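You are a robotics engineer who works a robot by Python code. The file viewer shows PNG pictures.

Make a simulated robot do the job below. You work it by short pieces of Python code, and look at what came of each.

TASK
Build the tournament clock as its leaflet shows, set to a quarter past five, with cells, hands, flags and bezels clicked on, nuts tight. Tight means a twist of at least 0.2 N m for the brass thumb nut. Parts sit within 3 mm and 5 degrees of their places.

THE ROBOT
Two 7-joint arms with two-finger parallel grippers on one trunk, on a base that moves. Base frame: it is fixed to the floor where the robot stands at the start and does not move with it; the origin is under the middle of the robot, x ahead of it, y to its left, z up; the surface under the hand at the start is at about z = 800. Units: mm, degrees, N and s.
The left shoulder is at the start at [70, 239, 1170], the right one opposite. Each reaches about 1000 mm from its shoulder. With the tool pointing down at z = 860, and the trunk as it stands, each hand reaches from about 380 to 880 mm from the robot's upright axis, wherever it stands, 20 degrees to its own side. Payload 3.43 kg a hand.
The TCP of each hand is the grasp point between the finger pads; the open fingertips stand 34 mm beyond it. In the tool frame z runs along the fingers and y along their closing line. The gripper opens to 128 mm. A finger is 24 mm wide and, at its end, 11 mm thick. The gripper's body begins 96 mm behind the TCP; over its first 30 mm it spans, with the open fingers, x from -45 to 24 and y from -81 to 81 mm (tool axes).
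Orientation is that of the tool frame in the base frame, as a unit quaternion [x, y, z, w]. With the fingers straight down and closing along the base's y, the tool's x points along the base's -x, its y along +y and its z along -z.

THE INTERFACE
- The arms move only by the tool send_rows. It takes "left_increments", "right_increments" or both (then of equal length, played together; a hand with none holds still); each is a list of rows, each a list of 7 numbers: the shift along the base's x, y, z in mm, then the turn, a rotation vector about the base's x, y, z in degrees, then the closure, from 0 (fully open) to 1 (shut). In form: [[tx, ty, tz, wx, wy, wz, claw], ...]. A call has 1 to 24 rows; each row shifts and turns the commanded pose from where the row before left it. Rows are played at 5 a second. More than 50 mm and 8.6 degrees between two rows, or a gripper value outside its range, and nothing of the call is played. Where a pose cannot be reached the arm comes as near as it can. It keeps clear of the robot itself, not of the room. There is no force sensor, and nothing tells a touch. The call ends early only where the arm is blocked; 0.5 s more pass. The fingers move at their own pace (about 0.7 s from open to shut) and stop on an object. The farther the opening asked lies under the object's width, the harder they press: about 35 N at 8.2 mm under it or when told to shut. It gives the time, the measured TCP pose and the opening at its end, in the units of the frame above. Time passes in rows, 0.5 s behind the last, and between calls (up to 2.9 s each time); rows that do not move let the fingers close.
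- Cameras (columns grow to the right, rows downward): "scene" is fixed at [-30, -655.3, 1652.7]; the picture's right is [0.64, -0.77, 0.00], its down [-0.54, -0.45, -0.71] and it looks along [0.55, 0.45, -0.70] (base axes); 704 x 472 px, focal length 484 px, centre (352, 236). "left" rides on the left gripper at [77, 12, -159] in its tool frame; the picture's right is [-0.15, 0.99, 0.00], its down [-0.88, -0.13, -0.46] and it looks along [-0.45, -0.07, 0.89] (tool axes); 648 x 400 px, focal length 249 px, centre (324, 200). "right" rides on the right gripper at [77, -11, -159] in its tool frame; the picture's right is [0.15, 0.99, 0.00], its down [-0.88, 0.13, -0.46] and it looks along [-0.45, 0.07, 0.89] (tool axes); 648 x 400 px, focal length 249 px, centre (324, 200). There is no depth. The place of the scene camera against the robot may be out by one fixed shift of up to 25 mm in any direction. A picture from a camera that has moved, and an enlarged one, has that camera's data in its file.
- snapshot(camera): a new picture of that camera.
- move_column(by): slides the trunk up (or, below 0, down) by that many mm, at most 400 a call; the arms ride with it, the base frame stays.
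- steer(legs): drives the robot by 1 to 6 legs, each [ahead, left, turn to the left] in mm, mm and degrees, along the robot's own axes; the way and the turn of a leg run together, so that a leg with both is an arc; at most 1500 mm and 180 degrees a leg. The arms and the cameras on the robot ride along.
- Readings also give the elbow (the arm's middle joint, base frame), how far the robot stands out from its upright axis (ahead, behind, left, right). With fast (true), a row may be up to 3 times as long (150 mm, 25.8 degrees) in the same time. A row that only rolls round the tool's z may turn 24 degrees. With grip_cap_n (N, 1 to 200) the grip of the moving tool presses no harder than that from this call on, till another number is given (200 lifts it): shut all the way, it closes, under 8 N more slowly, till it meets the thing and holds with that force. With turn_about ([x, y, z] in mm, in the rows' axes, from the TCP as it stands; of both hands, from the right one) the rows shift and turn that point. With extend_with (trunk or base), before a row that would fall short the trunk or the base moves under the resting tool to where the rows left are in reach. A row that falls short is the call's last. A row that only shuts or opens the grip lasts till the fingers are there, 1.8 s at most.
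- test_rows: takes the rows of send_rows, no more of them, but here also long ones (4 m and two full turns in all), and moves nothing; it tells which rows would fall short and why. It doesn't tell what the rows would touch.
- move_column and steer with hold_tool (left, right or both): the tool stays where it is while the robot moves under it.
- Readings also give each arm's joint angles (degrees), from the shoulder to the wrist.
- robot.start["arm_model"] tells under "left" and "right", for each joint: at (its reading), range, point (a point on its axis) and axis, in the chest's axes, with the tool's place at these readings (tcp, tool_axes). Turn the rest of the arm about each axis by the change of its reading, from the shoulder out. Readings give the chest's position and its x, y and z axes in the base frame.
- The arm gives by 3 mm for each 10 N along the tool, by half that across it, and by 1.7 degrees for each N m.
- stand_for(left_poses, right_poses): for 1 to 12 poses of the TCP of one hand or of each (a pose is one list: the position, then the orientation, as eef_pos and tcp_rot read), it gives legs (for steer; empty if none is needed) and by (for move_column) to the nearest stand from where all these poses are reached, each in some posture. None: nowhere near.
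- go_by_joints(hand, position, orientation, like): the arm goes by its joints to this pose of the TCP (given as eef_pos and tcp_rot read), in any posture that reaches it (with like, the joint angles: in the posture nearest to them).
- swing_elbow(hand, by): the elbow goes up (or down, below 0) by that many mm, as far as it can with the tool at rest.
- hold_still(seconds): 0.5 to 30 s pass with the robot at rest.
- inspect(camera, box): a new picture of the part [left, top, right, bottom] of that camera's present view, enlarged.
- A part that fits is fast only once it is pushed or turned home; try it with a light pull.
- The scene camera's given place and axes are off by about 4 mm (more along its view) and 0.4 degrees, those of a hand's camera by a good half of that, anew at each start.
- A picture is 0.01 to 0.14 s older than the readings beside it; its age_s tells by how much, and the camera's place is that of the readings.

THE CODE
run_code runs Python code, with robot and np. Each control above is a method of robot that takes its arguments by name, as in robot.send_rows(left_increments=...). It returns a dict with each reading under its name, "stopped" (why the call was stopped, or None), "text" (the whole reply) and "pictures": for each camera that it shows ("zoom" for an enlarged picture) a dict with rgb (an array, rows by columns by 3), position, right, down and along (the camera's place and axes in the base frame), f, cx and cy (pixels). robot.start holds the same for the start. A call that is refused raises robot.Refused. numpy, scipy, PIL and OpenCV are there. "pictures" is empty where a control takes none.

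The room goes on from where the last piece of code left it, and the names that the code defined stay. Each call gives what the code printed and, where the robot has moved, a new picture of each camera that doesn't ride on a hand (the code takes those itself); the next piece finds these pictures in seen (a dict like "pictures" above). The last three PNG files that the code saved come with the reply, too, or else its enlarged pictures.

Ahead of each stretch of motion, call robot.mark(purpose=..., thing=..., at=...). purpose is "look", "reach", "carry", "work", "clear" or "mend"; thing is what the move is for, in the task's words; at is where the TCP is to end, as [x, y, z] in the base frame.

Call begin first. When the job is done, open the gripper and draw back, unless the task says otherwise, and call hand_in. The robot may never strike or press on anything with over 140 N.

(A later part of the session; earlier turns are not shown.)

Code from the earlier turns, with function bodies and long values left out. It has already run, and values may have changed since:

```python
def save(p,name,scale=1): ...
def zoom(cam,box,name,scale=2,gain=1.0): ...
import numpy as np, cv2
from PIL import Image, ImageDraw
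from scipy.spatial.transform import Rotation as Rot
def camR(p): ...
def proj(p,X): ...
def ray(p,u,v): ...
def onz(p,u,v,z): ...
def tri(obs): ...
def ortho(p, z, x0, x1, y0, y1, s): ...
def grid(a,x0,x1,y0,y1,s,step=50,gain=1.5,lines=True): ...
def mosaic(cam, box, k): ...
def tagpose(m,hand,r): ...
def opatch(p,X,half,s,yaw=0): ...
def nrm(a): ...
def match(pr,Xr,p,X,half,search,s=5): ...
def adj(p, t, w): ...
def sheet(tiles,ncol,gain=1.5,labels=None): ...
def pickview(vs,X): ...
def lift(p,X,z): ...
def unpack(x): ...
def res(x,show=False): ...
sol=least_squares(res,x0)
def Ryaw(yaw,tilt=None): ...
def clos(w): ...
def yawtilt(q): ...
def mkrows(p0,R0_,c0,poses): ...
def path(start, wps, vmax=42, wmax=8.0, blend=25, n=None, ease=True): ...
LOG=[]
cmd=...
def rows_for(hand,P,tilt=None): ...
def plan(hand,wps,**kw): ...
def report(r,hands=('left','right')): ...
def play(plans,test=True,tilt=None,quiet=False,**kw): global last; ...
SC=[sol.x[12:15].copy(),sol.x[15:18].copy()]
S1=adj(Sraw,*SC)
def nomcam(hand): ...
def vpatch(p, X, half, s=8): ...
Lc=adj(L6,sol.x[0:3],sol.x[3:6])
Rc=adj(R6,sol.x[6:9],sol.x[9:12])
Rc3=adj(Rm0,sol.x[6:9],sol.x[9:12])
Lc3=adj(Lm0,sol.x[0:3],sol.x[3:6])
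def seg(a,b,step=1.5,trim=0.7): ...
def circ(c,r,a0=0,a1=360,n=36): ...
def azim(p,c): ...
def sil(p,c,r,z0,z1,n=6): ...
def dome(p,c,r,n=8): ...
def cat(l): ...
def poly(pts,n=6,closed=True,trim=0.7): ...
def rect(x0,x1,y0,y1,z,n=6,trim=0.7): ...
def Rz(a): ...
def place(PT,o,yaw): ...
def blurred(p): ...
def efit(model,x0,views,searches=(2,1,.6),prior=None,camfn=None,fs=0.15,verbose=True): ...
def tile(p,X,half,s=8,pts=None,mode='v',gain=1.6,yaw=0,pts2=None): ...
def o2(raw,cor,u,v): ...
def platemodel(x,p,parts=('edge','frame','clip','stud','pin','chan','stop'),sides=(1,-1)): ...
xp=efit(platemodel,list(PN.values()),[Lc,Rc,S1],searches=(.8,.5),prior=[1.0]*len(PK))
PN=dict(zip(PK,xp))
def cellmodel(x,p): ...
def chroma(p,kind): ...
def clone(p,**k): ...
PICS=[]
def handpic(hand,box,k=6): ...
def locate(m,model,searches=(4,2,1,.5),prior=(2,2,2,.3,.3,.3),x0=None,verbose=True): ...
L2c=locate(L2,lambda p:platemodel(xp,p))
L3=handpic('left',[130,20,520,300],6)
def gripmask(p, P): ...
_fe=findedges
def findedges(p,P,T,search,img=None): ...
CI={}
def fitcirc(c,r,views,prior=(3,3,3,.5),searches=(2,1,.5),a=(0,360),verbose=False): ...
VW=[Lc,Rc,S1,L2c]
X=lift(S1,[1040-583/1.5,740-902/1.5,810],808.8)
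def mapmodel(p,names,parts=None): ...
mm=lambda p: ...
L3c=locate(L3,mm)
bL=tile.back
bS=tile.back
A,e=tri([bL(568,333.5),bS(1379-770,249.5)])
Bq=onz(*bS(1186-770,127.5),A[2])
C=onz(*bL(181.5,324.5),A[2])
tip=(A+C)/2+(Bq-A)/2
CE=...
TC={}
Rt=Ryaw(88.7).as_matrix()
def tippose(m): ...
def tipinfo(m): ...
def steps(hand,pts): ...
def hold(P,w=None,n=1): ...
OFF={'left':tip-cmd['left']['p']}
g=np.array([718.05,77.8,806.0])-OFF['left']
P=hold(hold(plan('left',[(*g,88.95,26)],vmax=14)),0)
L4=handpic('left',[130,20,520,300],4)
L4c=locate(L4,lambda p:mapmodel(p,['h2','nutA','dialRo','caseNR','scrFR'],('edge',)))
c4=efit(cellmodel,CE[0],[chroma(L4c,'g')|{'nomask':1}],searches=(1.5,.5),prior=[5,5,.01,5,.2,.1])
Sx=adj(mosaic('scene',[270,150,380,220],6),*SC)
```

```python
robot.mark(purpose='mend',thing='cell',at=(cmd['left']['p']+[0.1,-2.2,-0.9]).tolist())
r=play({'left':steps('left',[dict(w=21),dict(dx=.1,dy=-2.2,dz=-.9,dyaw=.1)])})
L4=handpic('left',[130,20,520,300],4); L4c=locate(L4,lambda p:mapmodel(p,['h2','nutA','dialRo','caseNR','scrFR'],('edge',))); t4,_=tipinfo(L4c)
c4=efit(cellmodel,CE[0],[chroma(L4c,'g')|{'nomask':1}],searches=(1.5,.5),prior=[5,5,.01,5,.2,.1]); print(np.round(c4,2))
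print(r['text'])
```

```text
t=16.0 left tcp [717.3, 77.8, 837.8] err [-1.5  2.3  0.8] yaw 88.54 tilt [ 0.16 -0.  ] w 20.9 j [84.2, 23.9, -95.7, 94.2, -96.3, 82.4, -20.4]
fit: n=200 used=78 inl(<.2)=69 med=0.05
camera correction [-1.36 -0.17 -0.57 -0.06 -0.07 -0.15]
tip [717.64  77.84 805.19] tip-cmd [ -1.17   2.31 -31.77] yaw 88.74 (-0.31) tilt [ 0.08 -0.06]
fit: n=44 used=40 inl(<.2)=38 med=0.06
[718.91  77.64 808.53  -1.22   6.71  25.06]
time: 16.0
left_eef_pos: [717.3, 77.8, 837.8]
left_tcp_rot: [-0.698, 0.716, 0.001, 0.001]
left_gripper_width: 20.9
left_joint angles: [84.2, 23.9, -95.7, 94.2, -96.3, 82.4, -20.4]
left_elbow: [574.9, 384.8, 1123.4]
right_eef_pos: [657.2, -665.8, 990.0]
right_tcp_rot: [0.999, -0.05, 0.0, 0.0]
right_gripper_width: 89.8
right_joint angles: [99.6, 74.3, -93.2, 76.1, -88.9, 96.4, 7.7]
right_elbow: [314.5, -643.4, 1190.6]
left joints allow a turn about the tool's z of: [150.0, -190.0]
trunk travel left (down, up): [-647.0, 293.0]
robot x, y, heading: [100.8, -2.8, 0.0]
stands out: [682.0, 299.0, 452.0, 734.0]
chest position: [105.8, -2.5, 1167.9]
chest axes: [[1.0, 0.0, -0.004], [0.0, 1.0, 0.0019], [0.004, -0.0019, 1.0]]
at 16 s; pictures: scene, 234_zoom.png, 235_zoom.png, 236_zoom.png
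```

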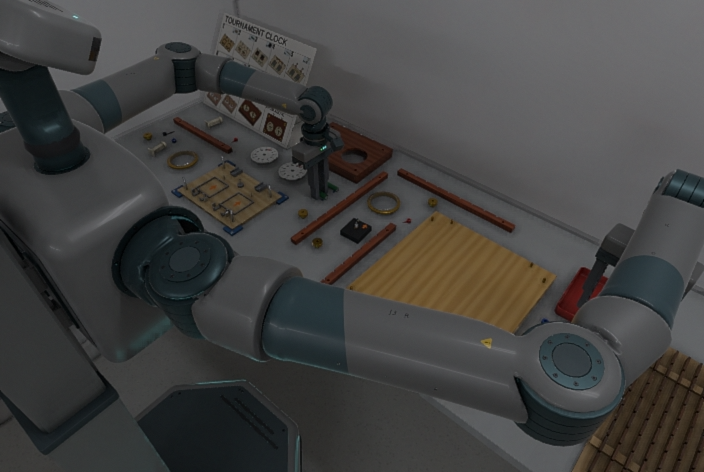

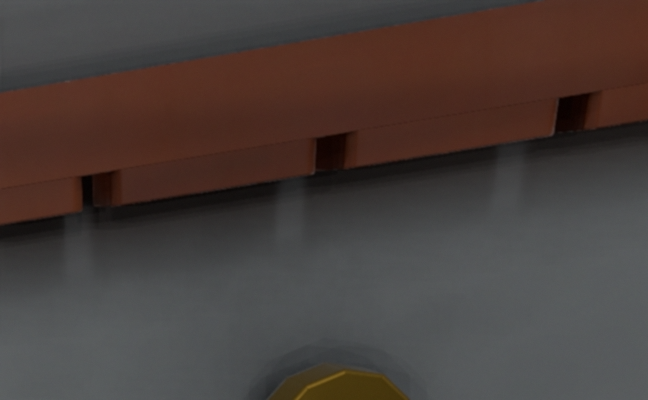

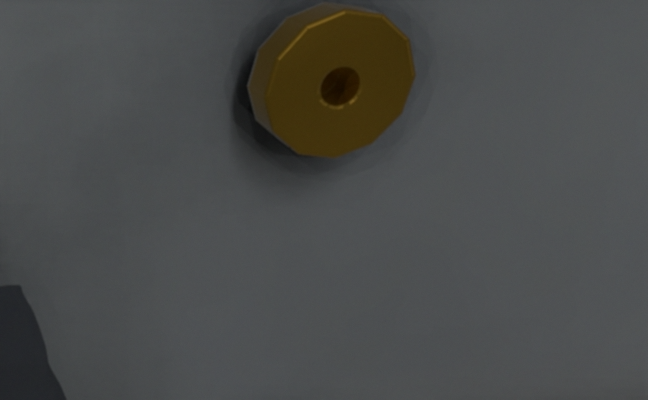

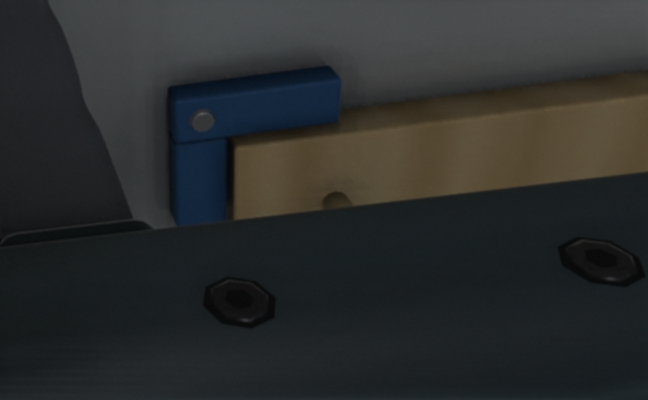

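```python
def PW(x,y,z=0): return np.array([PN['ox'],PN['oy'],PN['oz']])+Rz(PN['yaw'])@np.array([x,y,z],float)
hL=PW(PN['clx'],PN['cy']); hR=PW(PN['clx'],-PN['cy']); print(hL,hR)
robot.mark(purpose='reach',thing='cell',at=cmd['left']['p'].tolist())
r=play({'left':steps('left',[dict(dx=.6,dy=-.15,dz=.5),dict(w=0)])})
robot.mark(purpose='carry',thing='cell',at=[hL[0],hL[1],864])
c=cmd['left']['p']; 
P=plan('left',[(c[0],c[1],908,89.1,0),(hL[0]+1,hL[1]-1.5,908,89.1,0),(hL[0]+1,hL[1]-1.5,864,89.1,0)],blend=35,vmax=38)
r=play({'left':P})
def look(hand,box=(150,30,500,290),k=5,model=None,**kw):
    m=handpic(hand,box,k); m=locate(m,model or (lambda p:platemodel(xp,p)),**kw); t,y=tipinfo(m)
    OFF[hand]=t-cmd[hand]['p']; PICS.append({k:v for k,v in m.items() if k not in('rgb','_b')}); return m,t,y
def scene(X,half=22):
    u,v=proj(SCN,X); return adj(mosaic('scene',[u-half*1.4,v-half,u+half*1.4,v+half],6),*SC)
SCN=robot.snapshot(camera='scene')['pictures']['scene']; SCN=adj(SCN,*SC)
m,t,y=look('left'); Sx=scene(t,36)
c5=efit(cellmodel,[t[0],t[1],t[2]+2.7,-1.15,6.75,25.05],[chroma(m,'g')|{'nomask':1},chroma(Sx,'g')],searches=(2,1,.5),prior=[5,5,2,5,.1,.1]); print(np.round(c5,2),'vs holder',np.round(c5[:3]-hL,2),'vs tip',np.round(c5[:3]-t,2))
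sheet([tile(m,c5[:3],(42,42),8,cellmodel(c5,m)[0],mode='o',yaw=90,gain=2.0,pts2=platemodel(xp,m)[0]),tile(Sx,c5[:3],(42,42),8,cellmodel(c5,Sx)[0],gain=2.0,pts2=platemodel(xp,Sx)[0])],2,1).save('o2.png')
```

```text
[499.69939326 313.06993251 810.8438214 ] [497.91537783 222.72120084 810.8438214 ]
t=16.6 left tcp [717.8, 77.7, 837.7] err [-1.6  2.3  0.2] yaw 89.03 tilt [ 0.24 -0.08] w 13.0 j [84.1, 23.8, -95.7, 94.0, -96.2, 82.4, -20.0]
t=20.2 left tcp [499.1, 313.0, 865.8] err [-1.6  1.4  1.8] yaw 89.03 tilt [ 0.24 -0.08] w 13.0 j [85.0, 67.2, -97.6, 139.2, -100.8, 83.6, -18.2]
fit: n=576 used=295 inl(<.2)=278 med=0.06
camera correction [-0.3   0.78 -1.08  0.06 -0.12 -0.26]
tip [498.65 314.28 832.72] tip-cmd [ -2.04   2.71 -31.28] yaw 89.25 (+0.15) tilt [0.21 0.08]
fit: n=88 used=53 inl(<.2)=39 med=0.12
[ 4.9905e+02  3.1440e+02  8.3601e+02 -7.5000e-01  6.4600e+00  2.5340e+01] vs holder [-0.65  1.33 25.17] vs tip [0.4  0.11 3.29]
at 20 s; pictures: scene, o2.png
```

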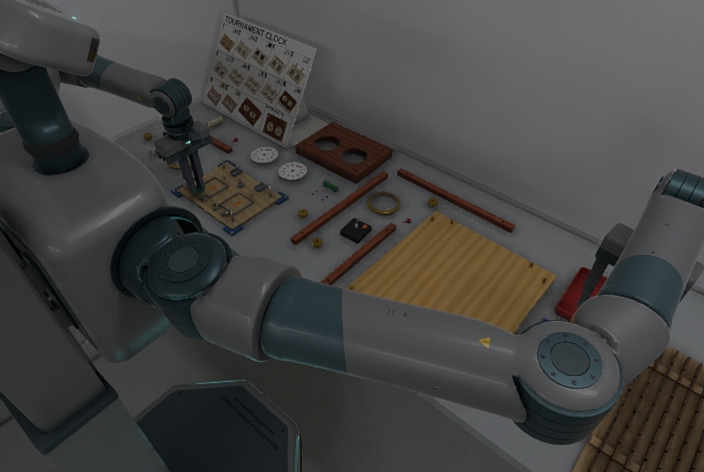

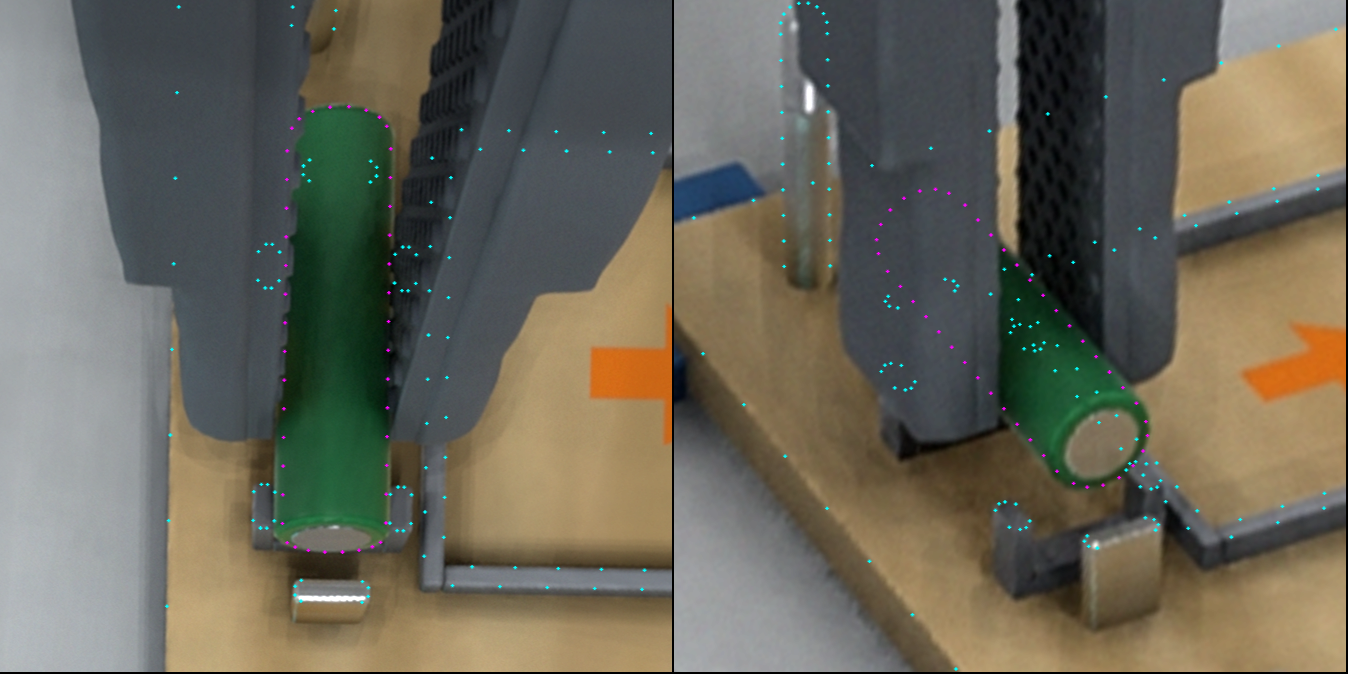

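```python
crel=np.array([0.25,0.11,3.1])
robot.mark(purpose='carry',thing='cell',at=(cmd['left']['p']+[.8,-1.3,-4]).tolist())
r=play({'left':steps('left',[dict(dx=.8,dy=-1.3,dz=-3.5,dyaw=-.35)])})
m,t,y=look('left',k=4); print('cell vs holder',np.round(t+crel-hL,2))
sheet([tile(m,t,(42,30),5,mode='o',yaw=90,gain=2.0)],1,1).save('o2.png')
```

```text
t=20.9 left tcp [499.6, 311.7, 860.2] err [-1.9  1.4 -0.3] yaw 88.54 tilt [ 0.32 -0.  ] w 13.0 j [84.5, 66.8, -97.8, 139.0, -101.3, 83.5, -18.3]
fit: n=576 used=287 inl(<.2)=260 med=0.05
camera correction [ 0.42 -0.61 -0.6  -0.03 -0.16 -0.17]
tip [499.02 312.02 829.05] tip-cmd [ -2.48   1.75 -31.45] yaw 88.73 (-0.02) tilt [0.23 0.21]
cell vs holder [-0.43 -0.94 21.31]
at 21 s; pictures: scene, o2.png
```

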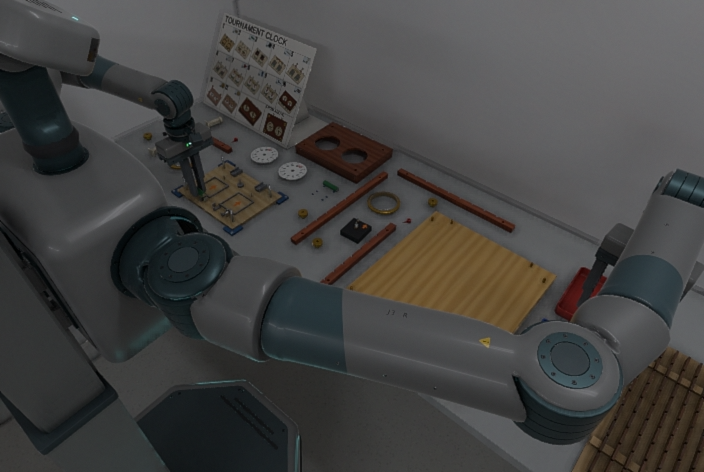

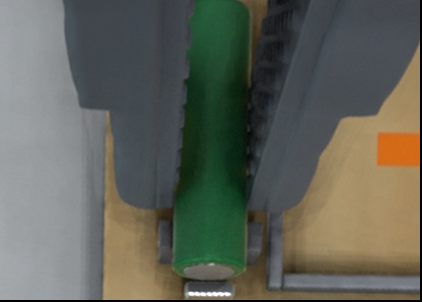

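```python
r=robot.hold_still(seconds=0.6); last=r; report(r,['left'])
m,t,y=look('left',k=4); print('cell vs holder',np.round(t+crel-hL,2))
def tiny(): Image.new('RGB',(8,8)).save('o0.png')
tiny()
```

```text
t=21.5 left tcp [499.7, 311.9, 860.1] err [-1.8  1.6 -0.4] yaw 88.54 tilt [ 0.32 -0.  ] w 13.0 j [84.5, 66.8, -97.8, 139.0, -101.3, 83.5, -18.3]
fit: n=576 used=287 inl(<.2)=258 med=0.06
camera correction [ 0.4  -0.57 -0.62 -0.04 -0.17 -0.17]
tip [499.12 312.23 828.98] tip-cmd [ -2.38   1.96 -31.52] yaw 88.74 (-0.01) tilt [0.22 0.19]
cell vs holder [-0.33 -0.73 21.24]
at 22 s; pictures: scene, o0.png
```

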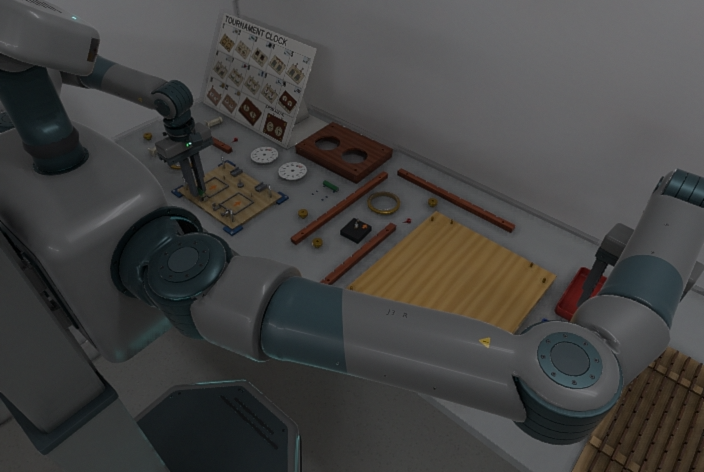

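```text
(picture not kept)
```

```python
robot.mark(purpose='work',thing='cell',at=(cmd['left']['p']+[.3,.65,-15]).tolist())
r=play({'left':steps('left',[dict(dx=.3,dy=.65,dz=-.5),dict(dz=-3),dict(dz=-3.5),dict(dz=-3),dict(dz=-2),dict(dz=-1.5),dict(dz=-1.5)])})
m,t,y=look('left',k=4); Sx=scene(t,36)
c5=efit(cellmodel,[*(t+crel),-1.15,6.6,25.2],[chroma(m,'g')|{'nomask':1},chroma(Sx,'g')],searches=(2,1,.5),prior=[5,5,2,5,.1,.1]); print(np.round(c5,2),'vs holder',np.round(c5[:3]-hL,2),'vs tip',np.round(c5[:3]-t,2))
sheet([tile(m,c5[:3],(42,42),8,cellmodel(c5,m)[0],mode='o',yaw=90,gain=2.0),tile(Sx,c5[:3],(42,42),8,cellmodel(c5,Sx)[0],gain=2.0)],2,1).save('o2.png')
```

```text
t=23.2 left tcp [501.1, 313.2, 850.6] err [-0.7  2.3  5.1] yaw 88.54 tilt [ 0.32 -0.  ] w 13.0 j [83.2, 66.5, -98.3, 138.3, -102.9, 82.7, -18.6]
fit: n=576 used=275 inl(<.2)=251 med=0.06
camera correction [ 1.07 -0.83 -0.61  0.09 -0.13 -0.23]
tip [499.97 312.98 818.64] tip-cmd [ -1.83   2.06 -26.86] yaw 88.77 (+0.02) tilt [0.26 0.1 ]
fit: n=88 used=45 inl(<.2)=29 med=0.14
[500.29 312.97 822.39  -1.23   6.37  25.19] vs holder [ 0.59 -0.1  11.55] vs tip [ 0.32 -0.01  3.76]
at 23 s; pictures: scene, o2.png
```

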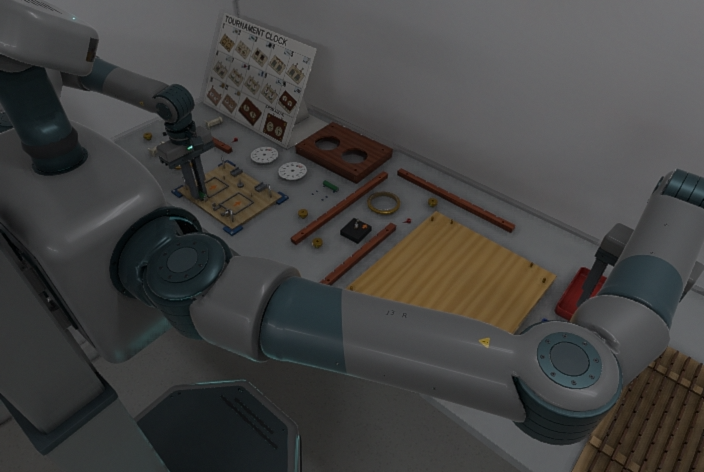

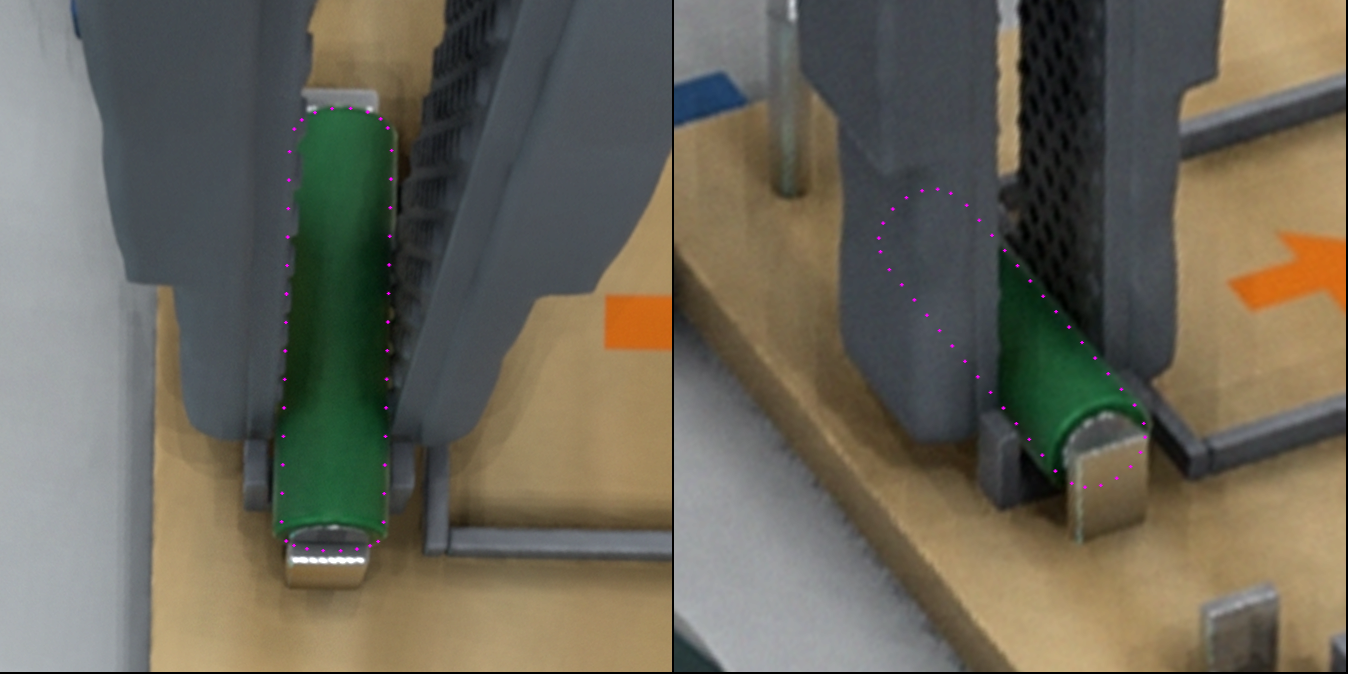

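```python
S2=scene(hR+[0,20,5],30)
X=PW(PN['clx'],-PN['cy']-16,6)
lv=np.vstack([seg(PW(PN['clx']-7.5,-PN['cy']-19,h),PW(PN['clx']+7.5,-PN['cy']-19,h),5)[0] for h in (0,2,4)])
X2=PW(PN['clx'],-PN['cy']+16,6)
lv2=np.vstack([seg(PW(PN['clx']-7.5,-PN['cy']+13.1,h),PW(PN['clx']+7.5,-PN['cy']+13.1,h),5)[0] for h in (0,2,4)])
X3=PW(PN['clx'],PN['cy']-22,8)
lv3=np.vstack([seg(PW(PN['clx']-4,PN['cy']-25.2,h),PW(PN['clx']+4,PN['cy']-25.2,h),3)[0] for h in (14,16,18)])
sheet([tile(Rc,X2,(15,12),16,lv2),tile(S2,X2,(15,12),16,lv2),tile(m,X2,(15,12),16,lv2),tile(S2,X3,(15,12),16,lv3),tile(m,X3,(15,12),16,lv3),tile(L2c,X2,(15,12),16,lv2)],3,1.2).save('o1.png')
```

```text
at 23 s; pictures: o1.png
```

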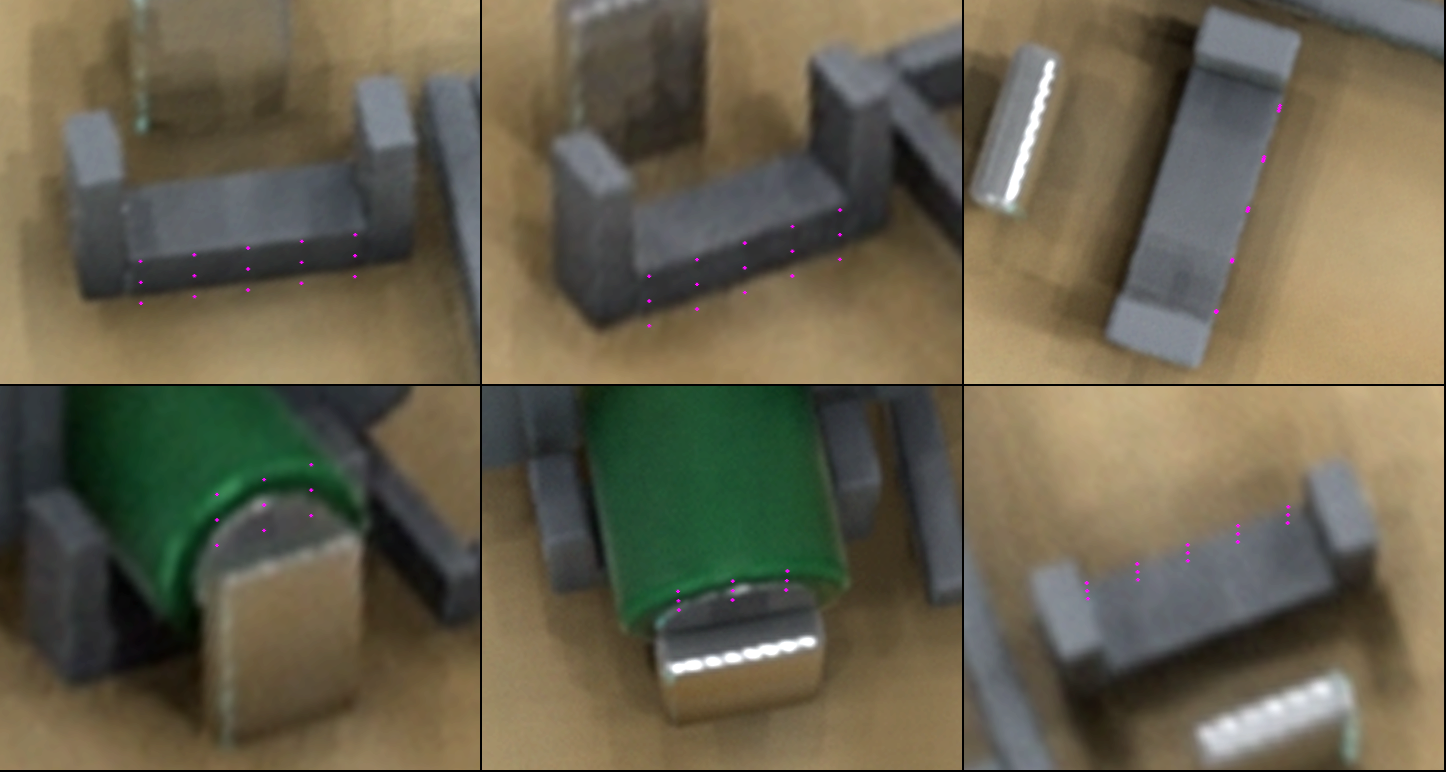

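```python
z_seat=t[2]
robot.mark(purpose='work',thing='cell',at=(cmd['left']['p']+[0,0,6]).tolist())
r=play({'left':steps('left',[dict(dz=3.5),dict(dz=2.5),dict()])})
m,t,y=look('left',k=4); Sx=scene(t,36); print('rise of the hand against the plate',round(t[2]-z_seat,2))
c5=efit(cellmodel,c5,[chroma(m,'g')|{'nomask':1},chroma(Sx,'g')],searches=(2,1,.5),prior=[5,5,2,5,.1,.1]); print(np.round(c5,2),'vs holder',np.round(c5[:3]-hL,2),'vs tip',np.round(c5[:3]-t,2))
sheet([tile(Sx,X3,(25,20),12,lv3,pts2=platemodel(xp,Sx)[0])],1,1.2).save('o1.png')
```

```text
t=23.8 left tcp [501.2, 313.3, 850.6] err [-0.6  2.4 -0.9] yaw 88.54 tilt [0.41 0.08] w 13.0 j [83.2, 66.7, -98.2, 138.3, -102.7, 82.7, -18.7]
fit: n=576 used=277 inl(<.2)=247 med=0.06
camera correction [ 0.82 -0.69 -0.65  0.07 -0.19 -0.27]
tip [499.97 313.03 818.71] tip-cmd [ -1.83   2.11 -32.79] yaw 88.75 (-0.00) tilt [0.2  0.28]
rise of the hand against the plate 0.08
fit: n=88 used=47 inl(<.2)=35 med=0.12
[500.17 312.99 822.51  -1.18   6.44  25.17] vs holder [ 0.47 -0.08 11.67] vs tip [ 0.2  -0.04  3.8 ]
at 24 s; pictures: scene, o1.png
```

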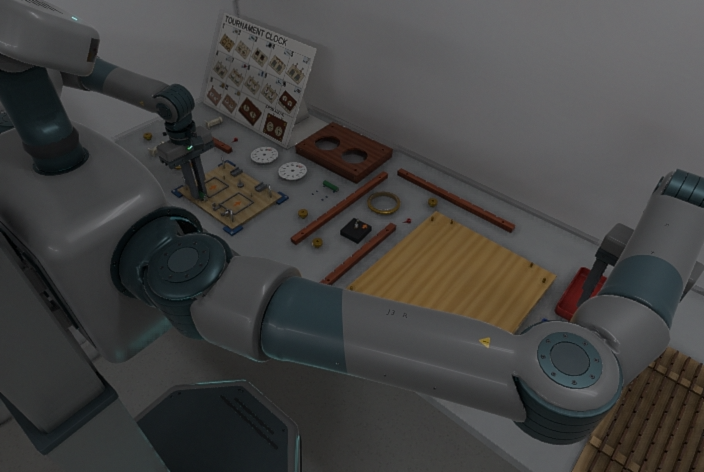

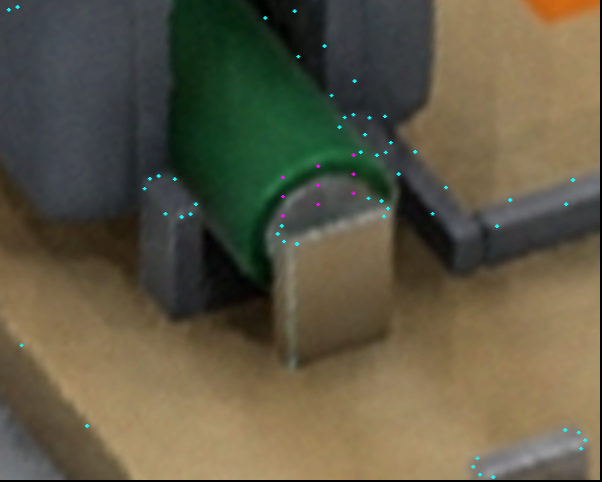

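```python
c=cmd['left']['p'].copy()
robot.mark(purpose='clear',thing='cell',at=[c[0],c[1],880])
play({'left':steps('left',[dict(w=22,dz=-1),dict(dz=4),dict(dz=16)])},quiet=True)
g=np.array([763.3,76.8,805.5])-[-1.2,2.3,-31.77]
robot.mark(purpose='reach',thing='cell',at=g.tolist())
P=hold(plan('left',[(c[0],c[1],905,89,24),(g[0],g[1],905,89.1,26),(*g,89.1,26)],blend=32,vmax=38))
r=play({'left':P})
CI['dialRo']=CI['dialRo']
cm=lambda p:mapmodel(p,['h2','nutA','dialRo','caseNR','scrFR'],('edge',))
m,t,y=look('left',box=(130,20,580,300),k=4,model=cm)
c4=efit(cellmodel,CE[1],[chroma(m,'g')|{'nomask':1}],searches=(1.5,.5),prior=[5,5,.01,5,.2,.1]); print(np.round(c4,2),'vs tip',np.round(c4[:3]-t,2))
sheet([tile(m,t,(42,36),6,cellmodel(c4,m)[0],mode='o',yaw=90,gain=2.0)],1,1).save('o2.png')
```

```text
t=28.1 left tcp [760.3, 75.3, 834.7] err [-4.2  0.8 -2.6] yaw 88.70 tilt [ 0.32 -0.  ] w 25.1 j [84.2, 20.7, -95.3, 84.2, -95.0, 82.1, -27.2]
fit: n=200 used=72 inl(<.2)=64 med=0.05
camera correction [ 0.36  0.19 -0.83  0.02  0.07 -0.19]
tip [760.51  74.68 802.21] tip-cmd [ -3.99   0.18 -35.06] yaw 88.75 (-0.35) tilt [ 0.15 -0.16]
fit: n=44 used=40 inl(<.2)=38 med=0.06
[763.12  76.99 808.69  -1.16   6.66  25.12] vs tip [2.61 2.31 6.48]
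at 28 s; pictures: scene, o2.png
```

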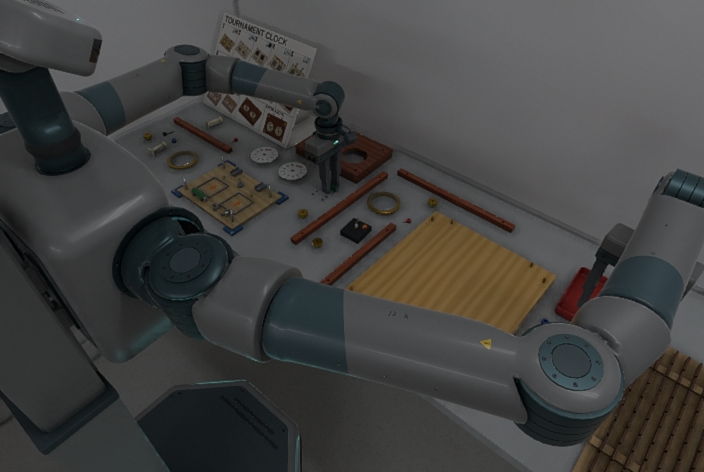

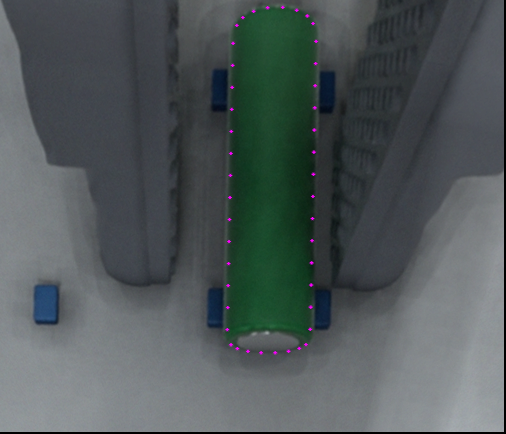

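```python
for l in LOG: print(l['time'],l['left_eef_pos'],l['left_gripper_width'],l['chest position'],l['trunk travel left (down, up)'],l['robot x, y, heading'])
print(LOG[-3]['text']); print([k for k in LOG[-3] if k not in LOG[0]])
for p in PICS[1:]: print(p['t'],np.round(p['cmd']['p'],1),np.round(tippose(p)[0]-p['cmd']['p'],2),'reading-tip',np.round(p['tcp']-tippose(p)[0],2),'camreading-cam',np.round(p['raw']['position']-p['position'],2))
tiny()
```

```text
6.2 [518.8, 334.5, 1111.5] 127.8 [3.7, -0.9, 1167.9] [-650.0, 290.0] [-2.1, 0.1, 0.2]
13.0 [716.6, 77.6, 872.6] 30.2 [107.3, -2.4, 1168.5] [-647.0, 293.0] [100.8, -2.8, 0.0]
14.9 [718.0, 80.6, 839.1] 13.2 [105.9, -2.3, 1167.9] [-647.0, 293.0] [100.8, -2.8, 0.0]
16.0 [717.3, 77.8, 837.8] 20.9 [105.8, -2.5, 1167.9] [-647.0, 293.0] [100.8, -2.8, 0.0]
16.6 [717.8, 77.7, 837.7] 13.0 [105.9, -2.5, 1167.9] [-647.0, 293.0] [100.8, -2.8, 0.0]
20.2 [499.1, 313.0, 865.8] 13.0 [104.8, -0.2, 1167.3] [-647.0, 293.0] [100.8, -2.8, 0.0]
20.9 [499.6, 311.7, 860.2] 13.0 [104.9, -0.3, 1167.2] [-647.0, 293.0] [100.8, -2.8, 0.0]
23.2 [501.1, 313.2, 850.6] 13.0 [104.3, 0.1, 1166.6] [-647.0, 293.0] [100.8, -2.7, 0.0]
23.8 [501.2, 313.3, 850.6] 13.0 [106.0, -1.0, 1166.7] [-647.0, 293.0] [100.8, -2.9, 0.0]
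25.0 [503.3, 313.1, 870.5] 22.0 [106.3, -1.0, 1166.8] [-647.0, 293.0] [100.8, -2.8, 0.0]
28.1 [760.3, 75.3, 834.7] 25.1 [106.8, -1.8, 1166.5] [-647.0, 293.0] [100.8, -2.8, 0.0]
time: 23.8
left_eef_pos: [501.2, 313.3, 850.6]
left_tcp_rot: [-0.698, 0.716, 0.003, 0.002]
left_gripper_width: 13.0
left_joint angles: [83.2, 66.7, -98.2, 138.3, -102.7, 82.7, -18.7]
left_elbow: [367.3, 620.9, 1139.9]
right_eef_pos: [657.2, -665.4, 990.1]
right_tcp_rot: [0.999, -0.05, -0.001, 0.0]
right_gripper_width: 89.8
right_joint angles: [99.5, 74.0, -93.2, 75.7, -88.8, 96.4, 7.4]
right_elbow: [318.7, -640.6, 1191.1]
left joints allow a turn about the tool's z of: [150.0, -190.0]
trunk travel left (down, up): [-647.0, 293.0]
robot x, y, heading: [100.8, -2.9, 0.0]
stands out: [656.0, 299.0, 689.0, 733.0]
chest position: [106.0, -1.0, 1166.7]
chest axes: [[1.0, -0.0002, -0.0028], [0.0002, 1.0, 0.0007], [0.0028, -0.0007, 1.0]]
["left joints allow a turn about the tool's z of"]
20.2 [500.7 311.6 864. ] [ -2.04   2.71 -31.28] reading-tip [ 0.45 -1.28 33.08] camreading-cam [-0.33 -0.15 -1.31]
20.9 [501.5 310.3 860.5] [ -2.48   1.75 -31.45] reading-tip [ 0.58 -0.32 31.15] camreading-cam [ 0.56  0.74 -0.25]
21.5 [501.5 310.3 860.5] [ -2.38   1.96 -31.52] reading-tip [ 0.58 -0.33 31.12] camreading-cam [ 0.52  0.71 -0.29]
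23.2 [501.8 310.9 845.5] [ -1.83   2.06 -26.86] reading-tip [ 1.13  0.22 31.96] camreading-cam [ 1.23  0.82 -0.16]
23.8 [501.8 310.9 851.5] [ -1.83   2.11 -32.79] reading-tip [ 1.23  0.27 31.89] camreading-cam [ 0.97  0.75 -0.26]
28.1 [764.5  74.5 837.3] [ -3.99   0.18 -35.06] reading-tip [-0.21  0.62 32.49] camreading-cam [ 0.39  0.15 -0.83]
at 28 s; pictures: o0.png
```

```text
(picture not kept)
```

```python
r=robot.hold_still(seconds=1.0); last=r; report(r,['left'])
m,t,y=look('left',box=(130,20,580,300),k=3,model=cm); tiny()
```

```text
t=29.1 left tcp [760.3, 75.3, 834.7] err [-4.2  0.8 -2.6] yaw 88.70 tilt [ 0.16 -0.16] w 25.2 j [84.2, 20.8, -95.3, 84.2, -95.0, 82.1, -27.3]
fit: n=200 used=72 inl(<.2)=65 med=0.04
camera correction [ 0.76  0.2  -0.93  0.04  0.16 -0.17]
tip [760.53  74.65 802.32] tip-cmd [ -3.97   0.15 -34.95] yaw 88.69 (-0.41) tilt [ 0.08 -0.27]
at 29 s; pictures: scene, o0.png
```

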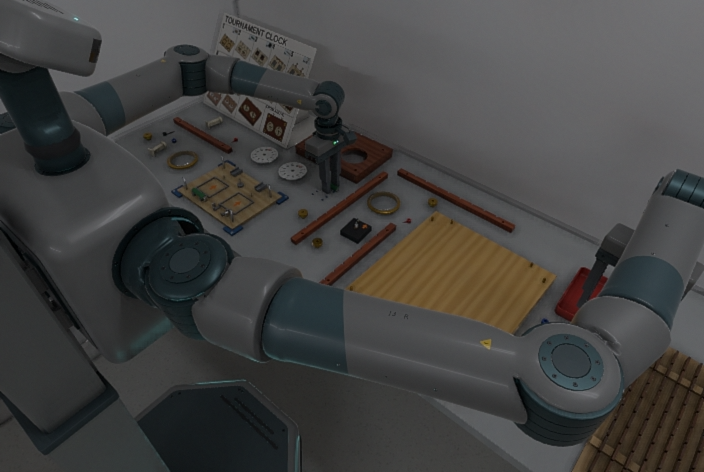

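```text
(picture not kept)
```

```python
d=np.array([763.15,76.95,805.4])-t; print(d)
robot.mark(purpose='reach',thing='cell',at=(np.array(last['left_eef_pos'])+d).tolist())
r=play({'left':steps('left',[dict(dx=d[0],dy=d[1],dz=d[2],dyaw=.15),dict()])})
m,t,y=look('left',box=(130,20,580,300),k=3,model=cm); tiny(); print(r['chest position'])
```

```text
[2.62272643 2.29920188 3.0765132 ]
t=29.9 left tcp [764.9, 76.3, 836.0] err [-2.2 -0.5 -4.3] yaw 89.11 tilt [ 0.16 -0.  ] w 25.1 j [84.4, 20.8, -95.2, 83.4, -94.7, 82.3, -27.7]
fit: n=200 used=72 inl(<.2)=65 med=0.03
camera correction [ 1.06 -1.68 -1.33 -0.11  0.16 -0.13]
tip [765.01  77.43 804.35] tip-cmd [ -2.11   0.63 -36.  ] yaw 89.22 (-0.03) tilt [ 0.06 -0.08]
[106.9, -1.9, 1166.4]
at 30 s; pictures: scene, o0.png
```

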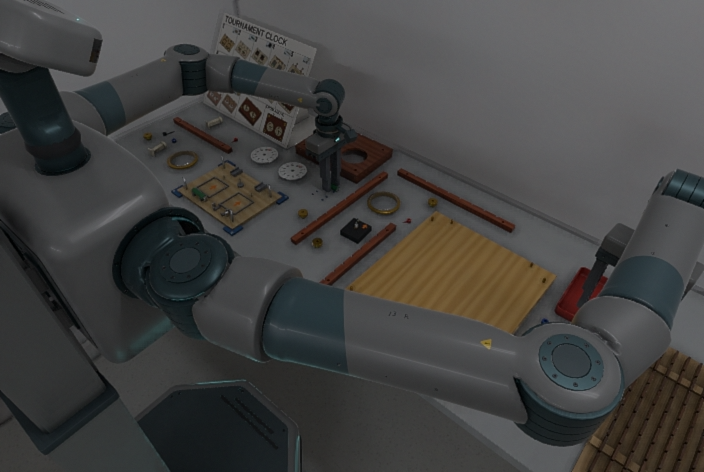

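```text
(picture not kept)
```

```python
r=play({'left':steps('left',[dict(dx=-1.7,dy=-.4,dz=.8,dyaw=-.2),dict(),dict(w=0)])})
m,t,y=look('left',box=(130,20,580,300),k=4,model=cm); print(r['chest position'])
c4=efit(cellmodel,CE[1],[chroma(m,'g')|{'nomask':1}],searches=(1.5,.5),prior=[5,5,.01,5,.2,.1]); print(np.round(c4,2),'vs tip',np.round(c4[:3]-t,2))
tiny()
```

```text
t=30.9 left tcp [764.0, 76.8, 838.4] err [-1.4  0.4 -2.7] yaw 89.11 tilt [ 0.32 -0.  ] w 13.0 j [84.5, 20.8, -95.1, 83.8, -94.6, 82.5, -27.4]
fit: n=200 used=83 inl(<.2)=76 med=0.05
camera correction [ 0.09 -0.5  -0.31  0.02  0.11 -0.11]
tip [763.52  76.83 806.73] tip-cmd [ -1.91   0.43 -34.41] yaw 89.20 (+0.15) tilt [ 0.17 -0.07]
[107.0, -1.9, 1166.4]
fit: n=44 used=28 inl(<.2)=27 med=0.07
[763.51  77.12 808.69  -0.92   6.7   25.16] vs tip [-0.01  0.3   1.96]
at 31 s; pictures: scene, o0.png
```

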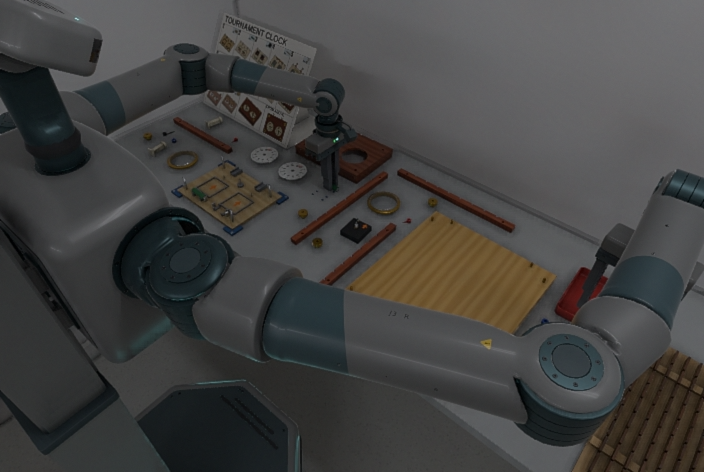

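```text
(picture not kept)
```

```python
c=cmd['left']['p'].copy()
robot.mark(purpose='carry',thing='cell',at=[hR[0],hR[1],866])
g=np.array([hR[0]+2.4,hR[1]-0.5,868])
P=hold(plan('left',[(c[0],c[1],912,89.0,0),(g[0],g[1],912,88.7,0),(*g,88.7,0)],blend=35,vmax=38))
r=play({'left':P})
def cellfit(m,t,Sx,dz=2.6):
    c5=efit(cellmodel,[t[0],t[1],t[2]+dz,-1.15,6.55,25.15],[chroma(m,'g')|{'nomask':1},chroma(Sx,'g')],searches=(2,1,.5),prior=[5,5,2,5,.1,.1]); print(np.round(c5,2),'vs holder',np.round(c5[:3]-hR,2),'vs tip',np.round(c5[:3]-t,2))
    sheet([tile(m,c5[:3],(42,36),7,cellmodel(c5,m)[0],mode='o',yaw=90,gain=2.0,pts2=platemodel(xp,m)[0]),tile(Sx,c5[:3],(42,36),7,cellmodel(c5,Sx)[0],gain=2.0)],2,1).save('o2.png'); return c5
m,t,y=look('left'); Sx=scene(t,36); c5=cellfit(m,t,Sx)
```

```text
t=34.1 left tcp [498.3, 223.7, 868.3] err [-2.   1.5  0.3] yaw 88.54 tilt [0. 0.] w 13.0 j [85.0, 52.5, -96.7, 140.8, -100.4, 85.6, -2.6]
fit: n=576 used=254 inl(<.2)=231 med=0.06
camera correction [ 1.13 -2.81 -0.23  0.17 -0.15 -0.1 ]
tip [498.15 224.46 836.22] tip-cmd [ -2.16   2.24 -31.78] yaw 88.81 (+0.11) tilt [ 0.03 -0.04]
fit: n=88 used=56 inl(<.2)=35 med=0.13
[498.2  224.26 839.13  -1.74   6.54  25.17] vs holder [ 0.28  1.54 28.28] vs tip [ 0.05 -0.2   2.91]
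at 34 s; pictures: scene, o2.png
```

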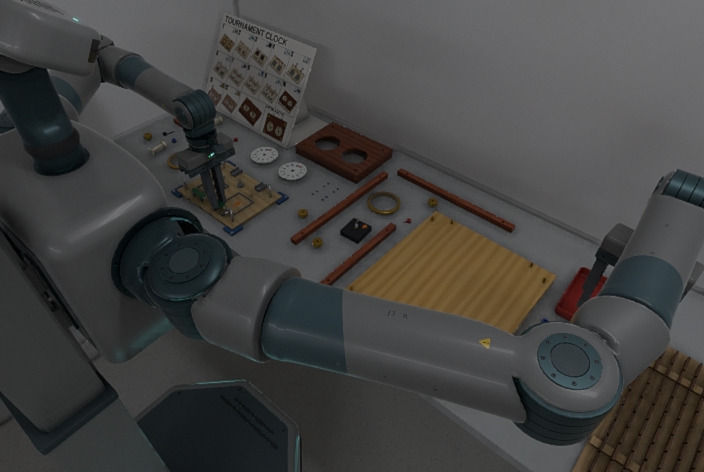

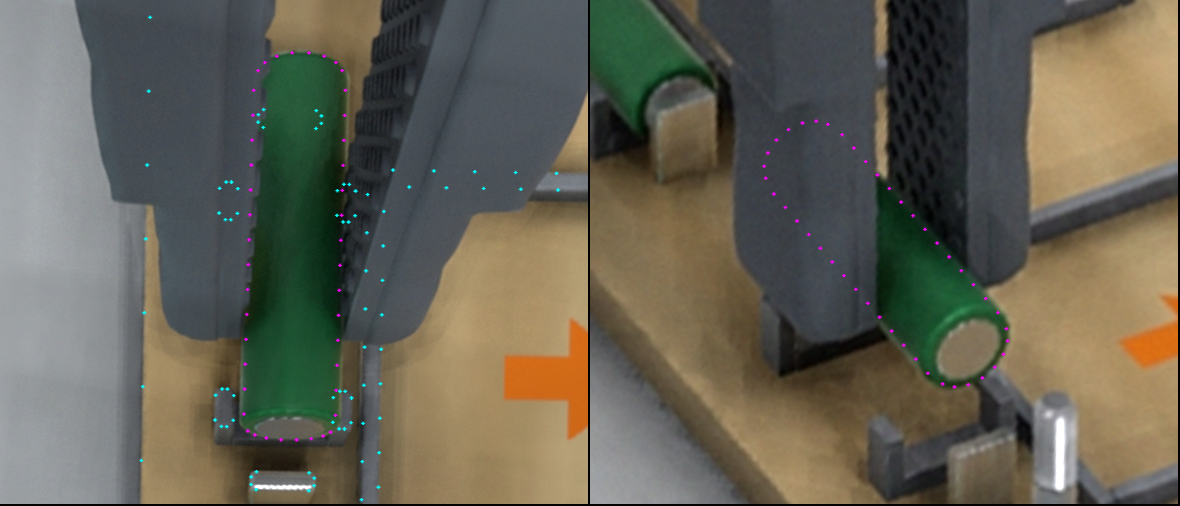

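```python
crel=np.array([0.05,-0.1,2.9])
robot.mark(purpose='carry',thing='cell',at=[hR[0],hR[1],861])
r=play({'left':steps('left',[dict(dx=-.25,dy=-1.4,dz=-4.5),dict(dz=-2)])})
m,t,y=look('left',k=4); print('cell vs holder',np.round(t+crel-hR,2)); tiny()
```

```text
t=35.0 left tcp [500.0, 221.6, 861.0] err [-0.1  0.8 -0.5] yaw 88.54 tilt [0. 0.] w 13.0 j [84.1, 52.2, -97.0, 140.5, -101.5, 85.3, -2.4]
fit: n=576 used=244 inl(<.2)=222 med=0.07
camera correction [ 0.17 -2.13  0.12  0.13 -0.13 -0.09]
tip [498.64 222.78 829.47] tip-cmd [ -1.42   1.96 -32.03] yaw 88.80 (+0.10) tilt [0.01 0.02]
cell vs holder [ 0.78 -0.04 21.53]
at 35 s; pictures: scene, o0.png
```

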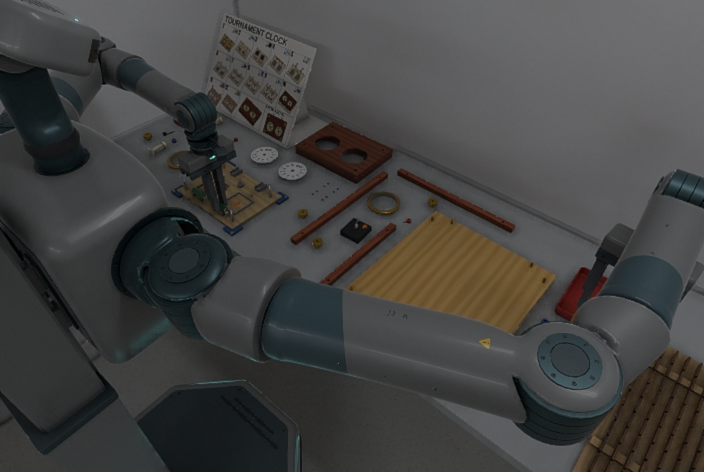

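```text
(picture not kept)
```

```python
robot.mark(purpose='work',thing='cell',at=[hR[0],hR[1],851])
r=play({'left':steps('left',[dict(dx=-.75,dz=-.7),dict(dz=-3),dict(dz=-3.5),dict(dz=-3),dict(dz=-2),dict(dz=-1.5),dict(dz=-1.5)])})
m,t,y=look('left',k=4); Sx=scene(t,36); c5=cellfit(m,t,Sx,3); z_seat=t[2]
```

```text
t=36.6 left tcp [499.4, 222.4, 851.8] err [0.1 1.6 5.5] yaw 88.54 tilt [-0.   -0.32] w 13.0 j [82.7, 52.3, -97.5, 140.4, -103.6, 84.9, -2.4]
fit: n=576 used=225 inl(<.2)=204 med=0.06
camera correction [ 0.4  -0.4  -0.03  0.12 -0.03 -0.13]
tip [497.68 222.78 819.73] tip-cmd [ -1.63   1.96 -26.57] yaw 88.80 (+0.10) tilt [-0.02 -0.28]
fit: n=88 used=44 inl(<.2)=27 med=0.13
[498.12 222.9  822.37  -1.15   6.25  25.12] vs holder [ 0.21  0.18 11.52] vs tip [0.44 0.12 2.64]
at 37 s; pictures: scene, o2.png
```

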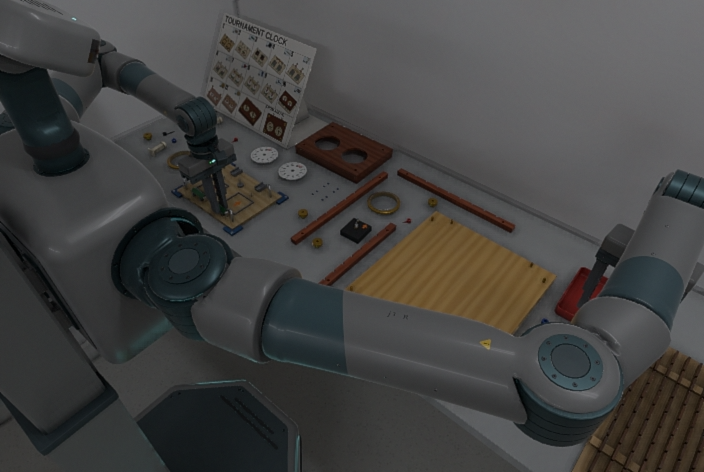

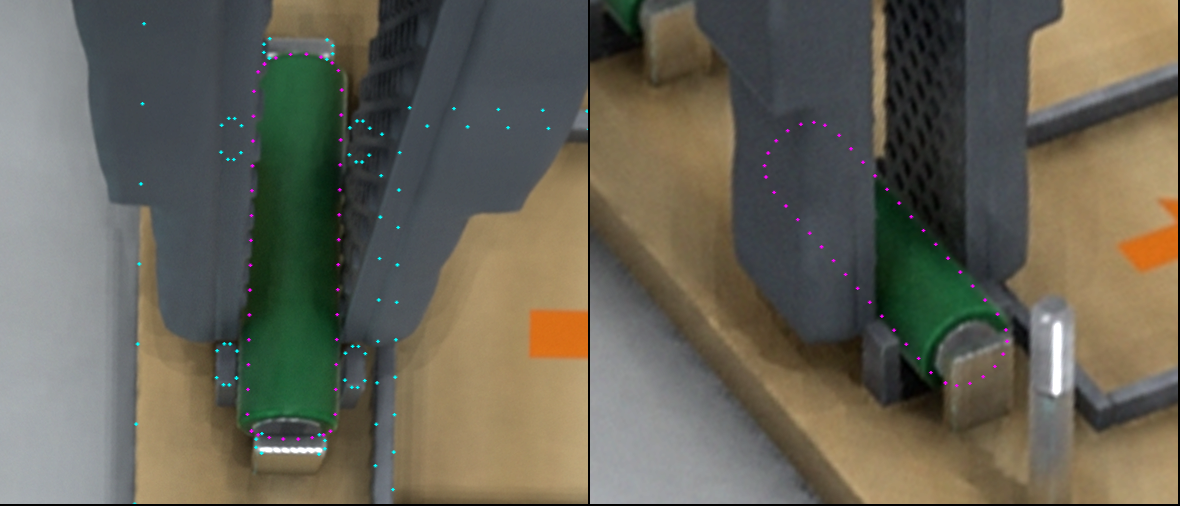

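```python
robot.mark(purpose='work',thing='cell',at=[hR[0],hR[1],853])
r=play({'left':steps('left',[dict(dz=4.5),dict(dz=2.6),dict()])})
m,t,y=look('left',k=4); Sx=scene(t,36); print('rise of the hand against the plate',round(t[2]-z_seat,2)); c5=cellfit(m,t,Sx,3)
# movement model: x,y,ztop,yaw,hx,hy,height,collar r,collar h,flag x,flag y,flag collar r, hour r, hour top, min r, min top, flag r, flag top
MN=dict(x=671.5,y=-87.5,z=818.7,yaw=3,hx=30,hy=28,h=17,cr=5,ch=3,fx=24,fy=9,fcr=3.5,hr=3,hh=14,mr=1.6,mh=23,fr=1.75,fh=10.5); MK=list(MN)
def movmodel(x,p,shafts=True,body=True):
    g=dict(zip(MK,x)); o=np.array([g['x'],g['y'],g['z']]); pl=dict(position=Rz(-g['yaw'])@(np.array(p['position'])-o)); L=[]
    if body:
        L.append(rect(-g['hx'],g['hx'],-g['hy'],g['hy'],0,14,2))
    if shafts:
        az=azim(pl,[0,0])
        L+=[circ([0,0,g['ch']],g['cr'],az+40,az+320,14),circ([g['fx'],g['fy'],g['ch']],g['fcr'],az+50,az+310,10)]
        L+=[sil(pl,[0,0],g['hr'],g['ch']+3,g['hh']-1,4),sil(pl,[0,0],g['mr'],g['hh']+2,g['mh'],4),dome(pl,[0,0,g['mh']],g['mr'],5)]
        L+=[sil(pl,[g['fx'],g['fy']],g['fr'],g['ch']+3,g['fh'],3),dome(pl,[g['fx'],g['fy'],g['fh']],g['fr'],5)]
    return place(cat(L),o,g['yaw'])
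VW=[Rc,S1,L2c,Lc3]
x1=efit(lambda x,p:movmodel(x,p,False),list(MN.values()),VW,searches=(3,1.5,.7),prior=[5,5,.3,5,1,1]+[.01]*12)
print(np.round(x1[:6],2))
sheet([tile(p,x1[:3]+[0,0,5],(46,36),7,movmodel(x1,p)[0]) for p in VW],2,1).save('o1.png')
```

```text
t=37.4 left tcp [499.5, 222.6, 852.0] err [ 0.2  1.8 -1.4] yaw 88.54 tilt [-0.16  0.16] w 13.0 j [82.8, 52.3, -97.4, 140.4, -103.1, 85.0, -2.5]
fit: n=576 used=216 inl(<.2)=199 med=0.06
camera correction [-0.03 -0.09 -0.48  0.1  -0.04 -0.21]
tip [497.67 222.78 819.81] tip-cmd [ -1.64   1.96 -33.59] yaw 88.83 (+0.13) tilt [-0.02  0.02]
rise of the hand against the plate 0.08
fit: n=88 used=44 inl(<.2)=31 med=0.10
[498.05 222.83 822.49  -1.17   6.3   25.15] vs holder [ 0.14  0.11 11.65] vs tip [0.38 0.05 2.69]
fit: n=224 used=218 inl(<.2)=140 med=0.13
[669.41 -90.8  818.32   3.93  29.48  27.42]
at 37 s; pictures: scene, o2.png, o1.png
```

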